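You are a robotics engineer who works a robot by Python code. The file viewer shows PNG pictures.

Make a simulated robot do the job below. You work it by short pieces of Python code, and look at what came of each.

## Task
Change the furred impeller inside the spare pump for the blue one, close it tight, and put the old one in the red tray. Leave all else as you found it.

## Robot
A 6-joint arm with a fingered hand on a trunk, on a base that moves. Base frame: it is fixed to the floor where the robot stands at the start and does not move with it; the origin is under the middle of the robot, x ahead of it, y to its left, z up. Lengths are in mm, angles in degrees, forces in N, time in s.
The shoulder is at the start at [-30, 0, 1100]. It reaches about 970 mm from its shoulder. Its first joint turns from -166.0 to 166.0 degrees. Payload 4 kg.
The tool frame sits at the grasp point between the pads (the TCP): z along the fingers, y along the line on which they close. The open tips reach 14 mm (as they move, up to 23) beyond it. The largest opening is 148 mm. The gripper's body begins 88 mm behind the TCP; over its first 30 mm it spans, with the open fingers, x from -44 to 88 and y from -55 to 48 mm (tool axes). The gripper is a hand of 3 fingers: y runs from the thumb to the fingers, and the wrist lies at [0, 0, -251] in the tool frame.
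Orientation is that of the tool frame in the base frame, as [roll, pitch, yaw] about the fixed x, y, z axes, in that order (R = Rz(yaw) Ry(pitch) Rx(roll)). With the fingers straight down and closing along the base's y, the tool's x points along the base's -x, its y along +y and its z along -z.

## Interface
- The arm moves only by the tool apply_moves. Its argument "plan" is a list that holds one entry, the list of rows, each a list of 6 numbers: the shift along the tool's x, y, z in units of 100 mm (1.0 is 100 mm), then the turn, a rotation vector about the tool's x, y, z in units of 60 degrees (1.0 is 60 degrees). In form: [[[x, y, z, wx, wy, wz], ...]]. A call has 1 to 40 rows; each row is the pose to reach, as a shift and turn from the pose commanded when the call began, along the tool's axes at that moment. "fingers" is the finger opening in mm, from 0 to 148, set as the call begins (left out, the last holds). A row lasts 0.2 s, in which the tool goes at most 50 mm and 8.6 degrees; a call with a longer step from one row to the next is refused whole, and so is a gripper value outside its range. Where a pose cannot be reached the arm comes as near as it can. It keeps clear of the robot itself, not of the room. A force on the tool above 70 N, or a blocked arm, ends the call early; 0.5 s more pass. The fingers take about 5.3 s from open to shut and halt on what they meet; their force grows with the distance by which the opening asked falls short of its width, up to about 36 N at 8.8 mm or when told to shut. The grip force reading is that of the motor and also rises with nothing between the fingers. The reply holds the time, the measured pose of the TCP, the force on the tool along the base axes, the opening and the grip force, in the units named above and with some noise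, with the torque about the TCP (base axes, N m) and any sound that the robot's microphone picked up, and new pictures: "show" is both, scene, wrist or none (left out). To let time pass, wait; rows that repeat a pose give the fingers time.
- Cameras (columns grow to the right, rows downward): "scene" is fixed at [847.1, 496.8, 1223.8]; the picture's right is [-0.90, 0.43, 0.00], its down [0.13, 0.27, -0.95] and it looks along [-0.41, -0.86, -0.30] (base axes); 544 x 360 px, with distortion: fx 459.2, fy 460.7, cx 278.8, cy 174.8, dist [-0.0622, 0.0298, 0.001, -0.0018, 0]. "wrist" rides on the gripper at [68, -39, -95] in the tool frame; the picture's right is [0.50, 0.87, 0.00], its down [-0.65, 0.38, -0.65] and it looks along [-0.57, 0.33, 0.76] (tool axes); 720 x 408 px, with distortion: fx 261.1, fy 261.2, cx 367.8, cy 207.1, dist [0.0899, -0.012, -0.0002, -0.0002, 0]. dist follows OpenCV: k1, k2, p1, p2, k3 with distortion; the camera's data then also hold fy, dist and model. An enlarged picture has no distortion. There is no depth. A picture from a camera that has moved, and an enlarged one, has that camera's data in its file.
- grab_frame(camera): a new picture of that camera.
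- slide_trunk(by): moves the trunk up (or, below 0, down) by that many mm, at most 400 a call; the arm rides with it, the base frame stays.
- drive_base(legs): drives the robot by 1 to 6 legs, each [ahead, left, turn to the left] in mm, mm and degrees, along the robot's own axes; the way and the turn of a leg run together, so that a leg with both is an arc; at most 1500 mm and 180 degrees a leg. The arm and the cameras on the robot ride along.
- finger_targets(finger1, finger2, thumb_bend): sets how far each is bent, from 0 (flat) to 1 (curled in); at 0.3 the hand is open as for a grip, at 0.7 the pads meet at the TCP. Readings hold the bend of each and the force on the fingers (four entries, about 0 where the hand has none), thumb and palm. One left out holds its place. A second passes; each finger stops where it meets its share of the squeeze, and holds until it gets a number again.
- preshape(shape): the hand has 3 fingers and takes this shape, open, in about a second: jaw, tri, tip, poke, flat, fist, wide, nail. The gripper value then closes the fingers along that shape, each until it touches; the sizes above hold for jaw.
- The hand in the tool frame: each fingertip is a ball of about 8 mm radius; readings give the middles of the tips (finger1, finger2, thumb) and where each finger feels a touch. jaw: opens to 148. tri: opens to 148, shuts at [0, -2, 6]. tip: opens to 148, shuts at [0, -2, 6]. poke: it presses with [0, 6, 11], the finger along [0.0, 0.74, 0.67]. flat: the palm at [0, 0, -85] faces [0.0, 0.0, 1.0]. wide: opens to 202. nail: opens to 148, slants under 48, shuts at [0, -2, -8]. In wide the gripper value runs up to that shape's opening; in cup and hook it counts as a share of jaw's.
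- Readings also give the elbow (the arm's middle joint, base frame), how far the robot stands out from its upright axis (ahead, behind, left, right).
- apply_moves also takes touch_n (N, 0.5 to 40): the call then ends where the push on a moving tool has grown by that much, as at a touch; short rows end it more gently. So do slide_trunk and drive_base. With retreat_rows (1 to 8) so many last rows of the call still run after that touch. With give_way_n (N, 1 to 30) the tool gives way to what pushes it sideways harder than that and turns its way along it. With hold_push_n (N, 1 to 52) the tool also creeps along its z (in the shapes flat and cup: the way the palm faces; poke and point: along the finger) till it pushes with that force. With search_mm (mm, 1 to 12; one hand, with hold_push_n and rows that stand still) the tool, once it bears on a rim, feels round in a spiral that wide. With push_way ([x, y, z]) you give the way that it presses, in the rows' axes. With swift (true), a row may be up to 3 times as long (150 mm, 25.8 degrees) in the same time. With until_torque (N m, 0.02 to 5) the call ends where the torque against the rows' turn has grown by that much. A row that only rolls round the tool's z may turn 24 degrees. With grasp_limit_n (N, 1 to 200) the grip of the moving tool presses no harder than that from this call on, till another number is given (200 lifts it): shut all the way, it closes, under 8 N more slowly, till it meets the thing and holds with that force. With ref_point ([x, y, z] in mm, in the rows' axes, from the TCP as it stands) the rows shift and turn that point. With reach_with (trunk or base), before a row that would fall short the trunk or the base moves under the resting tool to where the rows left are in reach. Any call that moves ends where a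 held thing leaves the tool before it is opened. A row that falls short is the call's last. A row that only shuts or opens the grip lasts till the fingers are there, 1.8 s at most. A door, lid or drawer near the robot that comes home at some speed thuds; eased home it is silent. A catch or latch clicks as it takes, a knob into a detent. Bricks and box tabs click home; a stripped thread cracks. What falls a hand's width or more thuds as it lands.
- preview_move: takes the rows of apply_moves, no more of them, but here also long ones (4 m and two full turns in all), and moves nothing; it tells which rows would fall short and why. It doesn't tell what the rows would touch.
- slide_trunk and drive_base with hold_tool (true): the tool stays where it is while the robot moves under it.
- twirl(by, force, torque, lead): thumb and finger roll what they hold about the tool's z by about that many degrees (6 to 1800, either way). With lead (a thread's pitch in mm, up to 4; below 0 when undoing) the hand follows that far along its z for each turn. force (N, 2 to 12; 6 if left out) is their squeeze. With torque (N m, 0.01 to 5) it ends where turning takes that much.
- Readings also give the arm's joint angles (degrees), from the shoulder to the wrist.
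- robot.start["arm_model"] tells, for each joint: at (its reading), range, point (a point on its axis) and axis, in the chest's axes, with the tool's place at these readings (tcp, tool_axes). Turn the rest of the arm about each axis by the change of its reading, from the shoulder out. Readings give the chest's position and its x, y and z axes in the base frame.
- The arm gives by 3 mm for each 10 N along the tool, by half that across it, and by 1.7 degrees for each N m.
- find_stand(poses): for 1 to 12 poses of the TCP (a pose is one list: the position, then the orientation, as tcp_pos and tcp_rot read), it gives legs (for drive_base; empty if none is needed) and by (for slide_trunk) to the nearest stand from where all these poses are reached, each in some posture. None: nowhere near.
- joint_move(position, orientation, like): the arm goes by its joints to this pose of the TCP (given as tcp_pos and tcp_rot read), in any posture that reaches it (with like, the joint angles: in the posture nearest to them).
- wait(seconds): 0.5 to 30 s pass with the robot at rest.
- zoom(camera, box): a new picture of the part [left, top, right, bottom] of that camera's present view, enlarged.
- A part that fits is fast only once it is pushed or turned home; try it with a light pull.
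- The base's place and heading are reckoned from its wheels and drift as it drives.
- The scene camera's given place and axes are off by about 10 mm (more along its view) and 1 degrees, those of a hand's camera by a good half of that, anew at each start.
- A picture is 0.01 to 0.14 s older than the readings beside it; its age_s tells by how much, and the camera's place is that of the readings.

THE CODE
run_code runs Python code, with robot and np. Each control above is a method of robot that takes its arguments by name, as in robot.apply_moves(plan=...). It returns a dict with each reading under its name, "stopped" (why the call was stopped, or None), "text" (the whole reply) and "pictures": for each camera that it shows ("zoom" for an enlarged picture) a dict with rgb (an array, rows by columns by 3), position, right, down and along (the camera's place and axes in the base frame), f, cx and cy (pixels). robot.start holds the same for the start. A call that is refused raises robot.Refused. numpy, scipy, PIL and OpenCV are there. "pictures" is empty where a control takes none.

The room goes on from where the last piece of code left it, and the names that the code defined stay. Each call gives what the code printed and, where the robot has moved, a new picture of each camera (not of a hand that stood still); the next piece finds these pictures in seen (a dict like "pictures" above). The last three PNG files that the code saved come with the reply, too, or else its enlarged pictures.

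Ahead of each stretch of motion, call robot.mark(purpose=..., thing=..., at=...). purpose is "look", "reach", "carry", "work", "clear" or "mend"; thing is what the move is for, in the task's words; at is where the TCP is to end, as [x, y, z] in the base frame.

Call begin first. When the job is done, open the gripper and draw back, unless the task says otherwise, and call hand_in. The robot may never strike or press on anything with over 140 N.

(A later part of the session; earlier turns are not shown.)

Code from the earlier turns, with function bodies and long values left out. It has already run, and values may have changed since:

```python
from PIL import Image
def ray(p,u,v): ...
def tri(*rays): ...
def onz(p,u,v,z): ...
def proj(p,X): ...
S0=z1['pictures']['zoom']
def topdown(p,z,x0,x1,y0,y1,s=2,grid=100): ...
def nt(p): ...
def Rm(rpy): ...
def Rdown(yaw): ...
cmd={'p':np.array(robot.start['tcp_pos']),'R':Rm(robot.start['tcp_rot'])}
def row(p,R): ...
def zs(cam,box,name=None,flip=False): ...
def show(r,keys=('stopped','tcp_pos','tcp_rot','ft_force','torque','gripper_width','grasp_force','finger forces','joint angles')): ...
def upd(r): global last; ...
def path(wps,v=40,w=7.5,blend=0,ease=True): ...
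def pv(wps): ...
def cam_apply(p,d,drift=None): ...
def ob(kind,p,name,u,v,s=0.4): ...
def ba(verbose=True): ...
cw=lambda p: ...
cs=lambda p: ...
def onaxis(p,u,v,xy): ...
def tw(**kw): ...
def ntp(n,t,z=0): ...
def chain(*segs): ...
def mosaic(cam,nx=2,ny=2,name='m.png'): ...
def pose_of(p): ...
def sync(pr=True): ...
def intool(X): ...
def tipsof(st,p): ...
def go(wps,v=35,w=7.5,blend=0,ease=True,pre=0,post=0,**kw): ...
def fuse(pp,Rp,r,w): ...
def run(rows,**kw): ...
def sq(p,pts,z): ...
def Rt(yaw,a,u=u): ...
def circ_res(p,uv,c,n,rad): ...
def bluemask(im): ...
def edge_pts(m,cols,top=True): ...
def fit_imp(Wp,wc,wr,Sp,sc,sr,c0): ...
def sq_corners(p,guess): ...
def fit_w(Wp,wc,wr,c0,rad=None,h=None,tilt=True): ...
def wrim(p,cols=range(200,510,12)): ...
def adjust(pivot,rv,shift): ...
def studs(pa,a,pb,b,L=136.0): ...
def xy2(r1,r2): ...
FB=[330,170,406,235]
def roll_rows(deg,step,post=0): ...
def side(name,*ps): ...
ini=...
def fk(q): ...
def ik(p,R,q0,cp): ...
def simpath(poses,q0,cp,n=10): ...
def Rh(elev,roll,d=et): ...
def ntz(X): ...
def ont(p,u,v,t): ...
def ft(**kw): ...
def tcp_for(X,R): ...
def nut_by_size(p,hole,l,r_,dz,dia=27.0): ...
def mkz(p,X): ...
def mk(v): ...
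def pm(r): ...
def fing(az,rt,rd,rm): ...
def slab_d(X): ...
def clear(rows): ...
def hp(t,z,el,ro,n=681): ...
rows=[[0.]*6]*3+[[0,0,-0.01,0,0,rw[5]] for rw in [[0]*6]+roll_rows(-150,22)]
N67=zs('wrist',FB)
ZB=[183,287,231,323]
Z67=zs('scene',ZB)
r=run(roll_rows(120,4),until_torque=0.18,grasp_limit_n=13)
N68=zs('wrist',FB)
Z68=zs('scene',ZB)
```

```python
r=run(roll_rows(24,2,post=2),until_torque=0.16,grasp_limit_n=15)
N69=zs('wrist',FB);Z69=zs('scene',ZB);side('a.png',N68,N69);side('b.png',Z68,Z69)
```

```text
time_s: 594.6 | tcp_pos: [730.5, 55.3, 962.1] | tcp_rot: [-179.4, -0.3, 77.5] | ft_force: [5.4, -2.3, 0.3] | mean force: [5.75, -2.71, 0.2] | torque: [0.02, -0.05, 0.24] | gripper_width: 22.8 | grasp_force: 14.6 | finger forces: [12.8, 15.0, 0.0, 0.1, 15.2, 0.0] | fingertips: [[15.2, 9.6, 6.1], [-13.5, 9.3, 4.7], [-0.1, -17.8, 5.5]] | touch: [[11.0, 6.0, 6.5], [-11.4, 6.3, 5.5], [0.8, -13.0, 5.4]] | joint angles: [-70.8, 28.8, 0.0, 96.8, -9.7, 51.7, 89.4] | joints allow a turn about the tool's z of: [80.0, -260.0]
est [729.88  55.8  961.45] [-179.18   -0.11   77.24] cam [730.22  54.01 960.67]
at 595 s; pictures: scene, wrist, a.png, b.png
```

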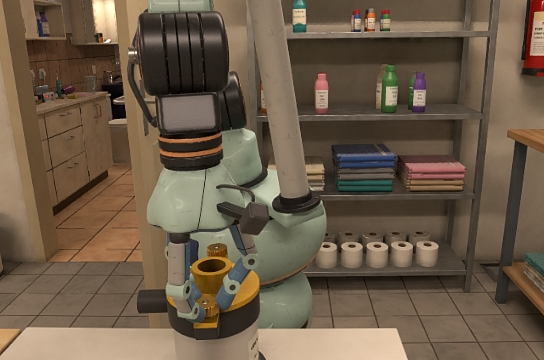

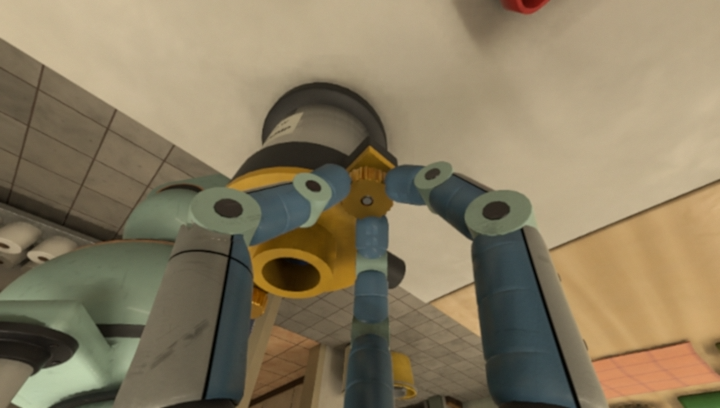

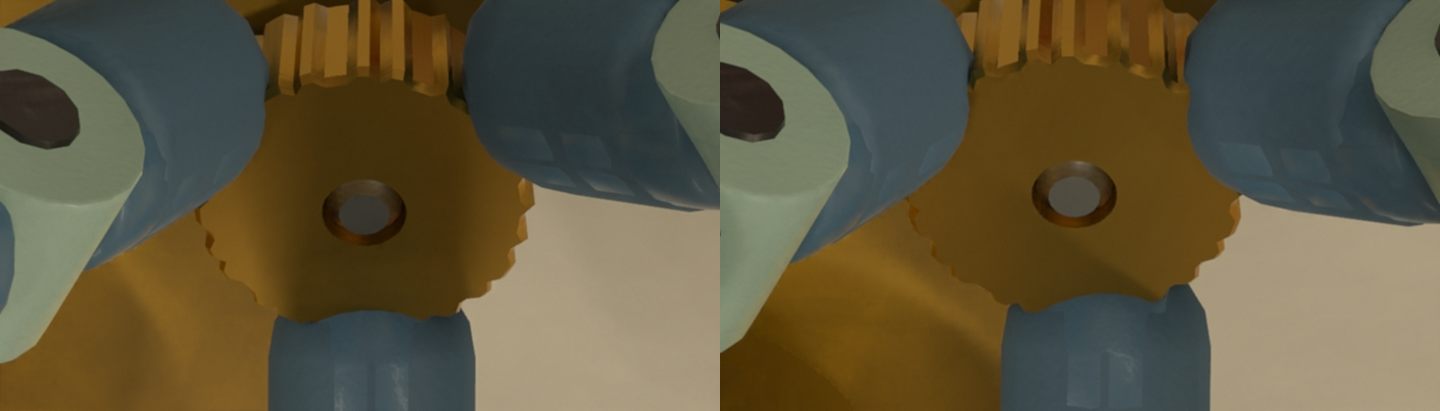

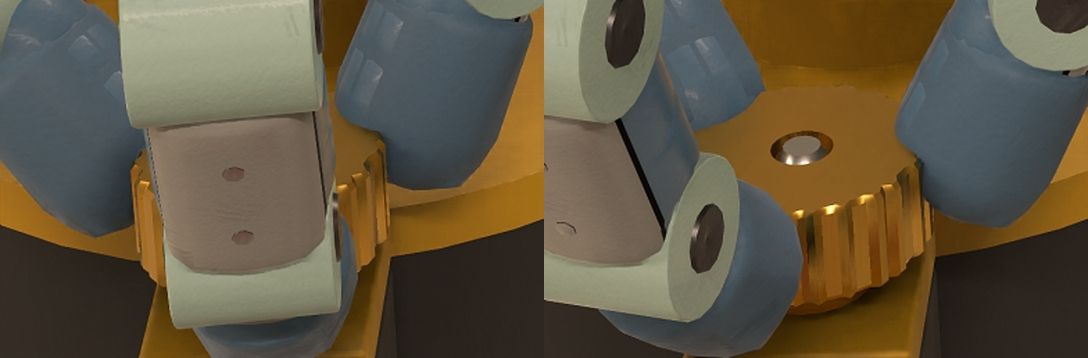

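```python
p=cmd['p'].copy()
robot.mark(purpose='clear',thing='spare pump',at=[740,40,1150])
rows=[[0.]*6]*4+chain(([(p+[0,0,22],None)],dict(v=8,ease=False)))
r=run(rows,fingers=36)
r=go([(p+[0,0,60],None),([740,40,1150],Rdown(135))],v=25,blend=0.8,fingers=80)
Za=zs('scene',[170,280,245,335]);Zb=zs('scene',[175,235,255,290]);Zc=zs('scene',[120,225,300,360])
i4=np.array(Image.open('pics/004_zoom.png').convert('RGB'))
Image.fromarray(np.vstack([np.hstack([i4,Za['rgb']]),np.hstack([ini,Zb['rgb']])])).save('a.png');side('b.png',S0,Zc)
mosaic('wrist',name='c.png')
```

```text
time_s: 598.4 | tcp_pos: [729.3, 55.5, 983.2] | tcp_rot: [-179.2, 0.2, 76.9] | ft_force: [0.2, 0.3, 0.3] | torque: [0.0, -0.01, 0.0] | gripper_width: 35.9 | grasp_force: 0.0 | finger forces: [0.0, 0.1, 0.0, 0.0, 0.0, 0.1] | fingertips: [[22.7, 13.4, 6.1], [-21.5, 13.7, 7.1], [-0.7, -26.6, 6.5]] | joint angles: [-71.3, 27.3, 0.0, 95.2, -9.2, 55.2, 89.7] | joints allow a turn about the tool's z of: [80.0, -260.0]
est [729.51  55.73 983.47] [-179.17    0.     77.09] cam [728.63  55.78 983.8 ]
time_s: 601.0 | tcp_pos: [740.1, 38.5, 1148.5] | tcp_rot: [179.9, 0.1, 134.8] | ft_force: [0.6, 0.3, 0.1] | torque: [0.0, 0.02, -0.01] | gripper_width: 79.2 | grasp_force: 0.0 | finger forces: [0.0, 0.0, 0.0, 0.0, 0.1, 0.0] | fingertips: [[42.3, 23.4, 6.0], [-41.0, 24.1, 5.4], [0.5, -47.7, 6.1]] | joint angles: [-72.7, 17.3, 0.0, 82.2, -8.7, 77.8, 29.7] | joints allow a turn about the tool's z of: [140.0, -200.0]
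est [ 740.13   39.23 1149.78] [179.95   0.02 134.91] cam [ 740.56   37.65 1150.4 ]
at 601 s; pictures: scene, wrist, a.png, b.png, c.png
```

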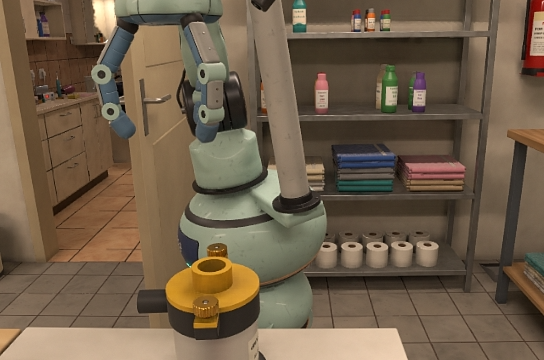

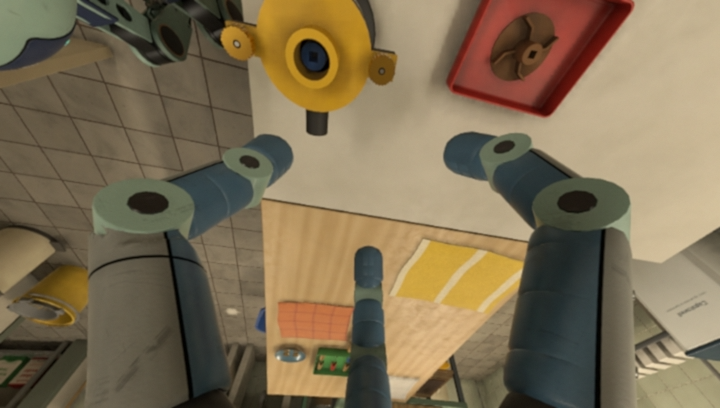

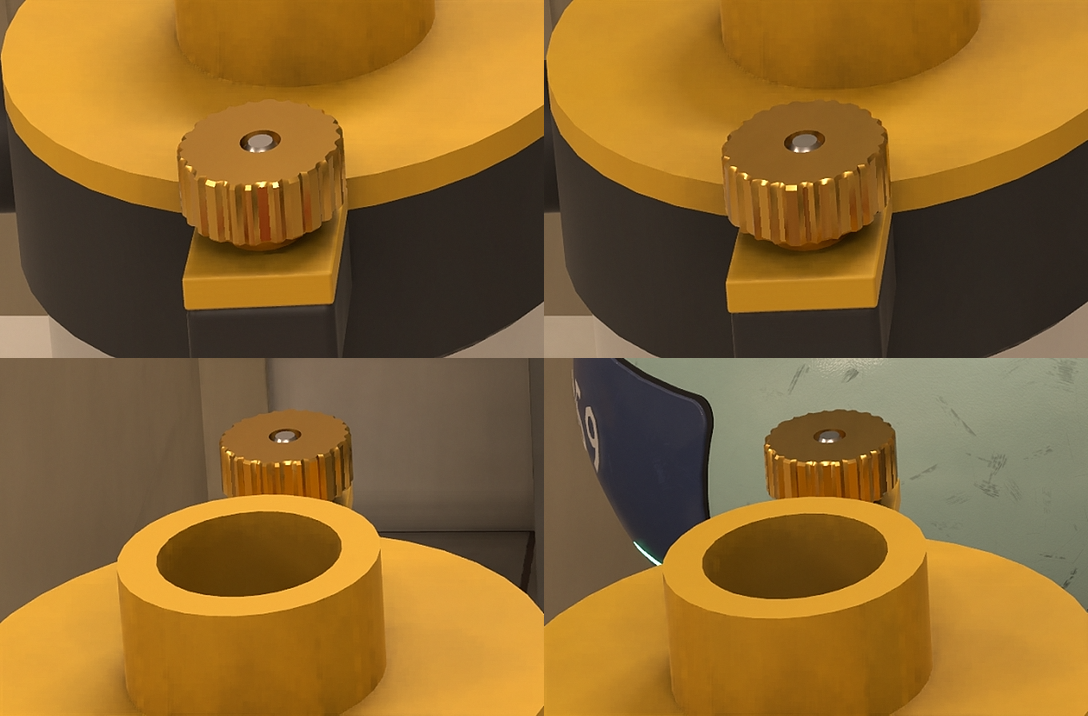

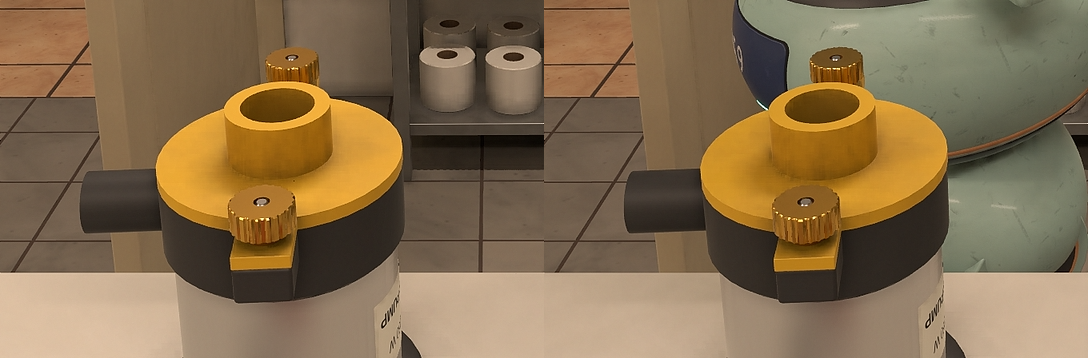

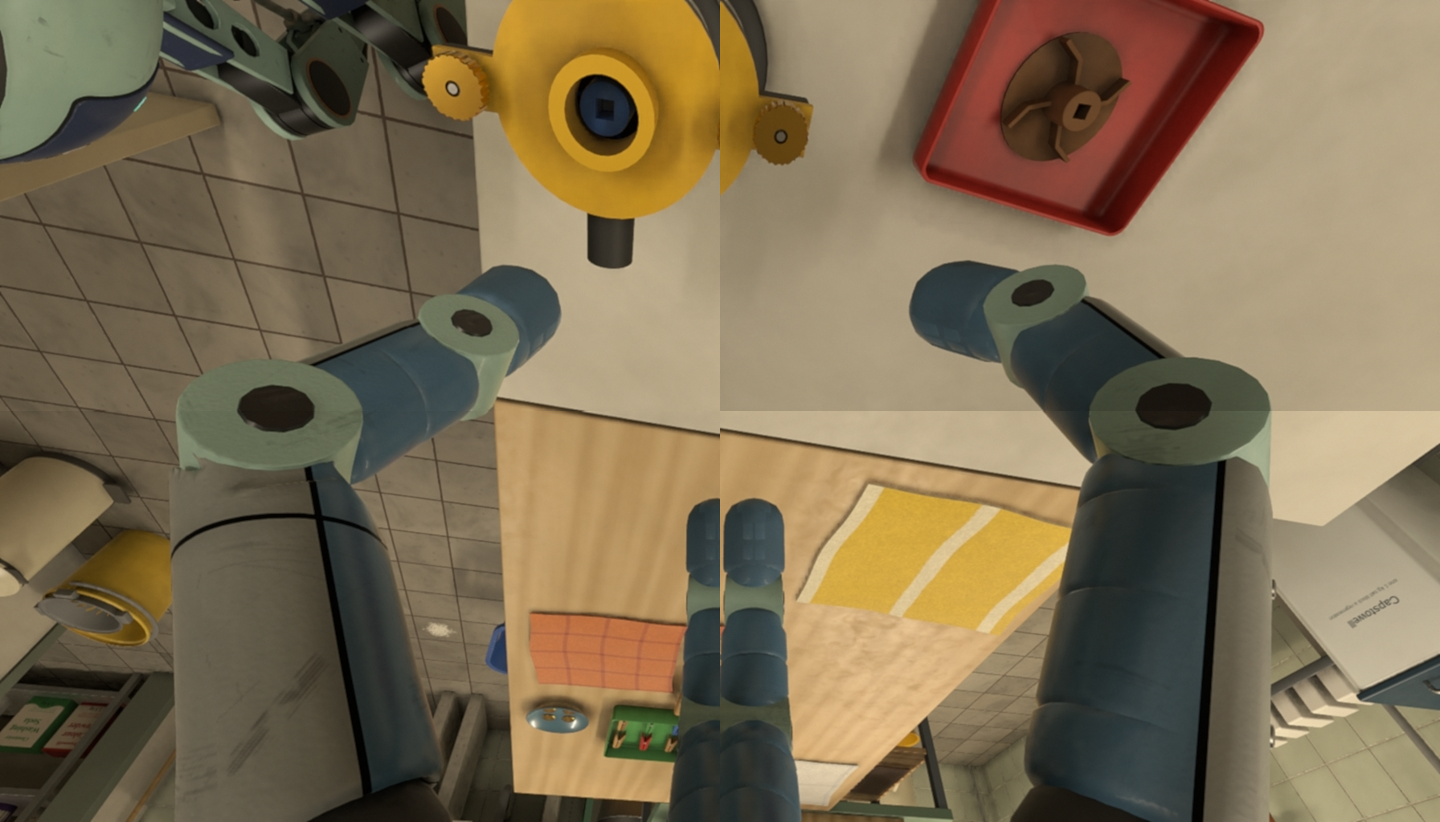

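Request:
hand_in()

```text
Handed in.
```

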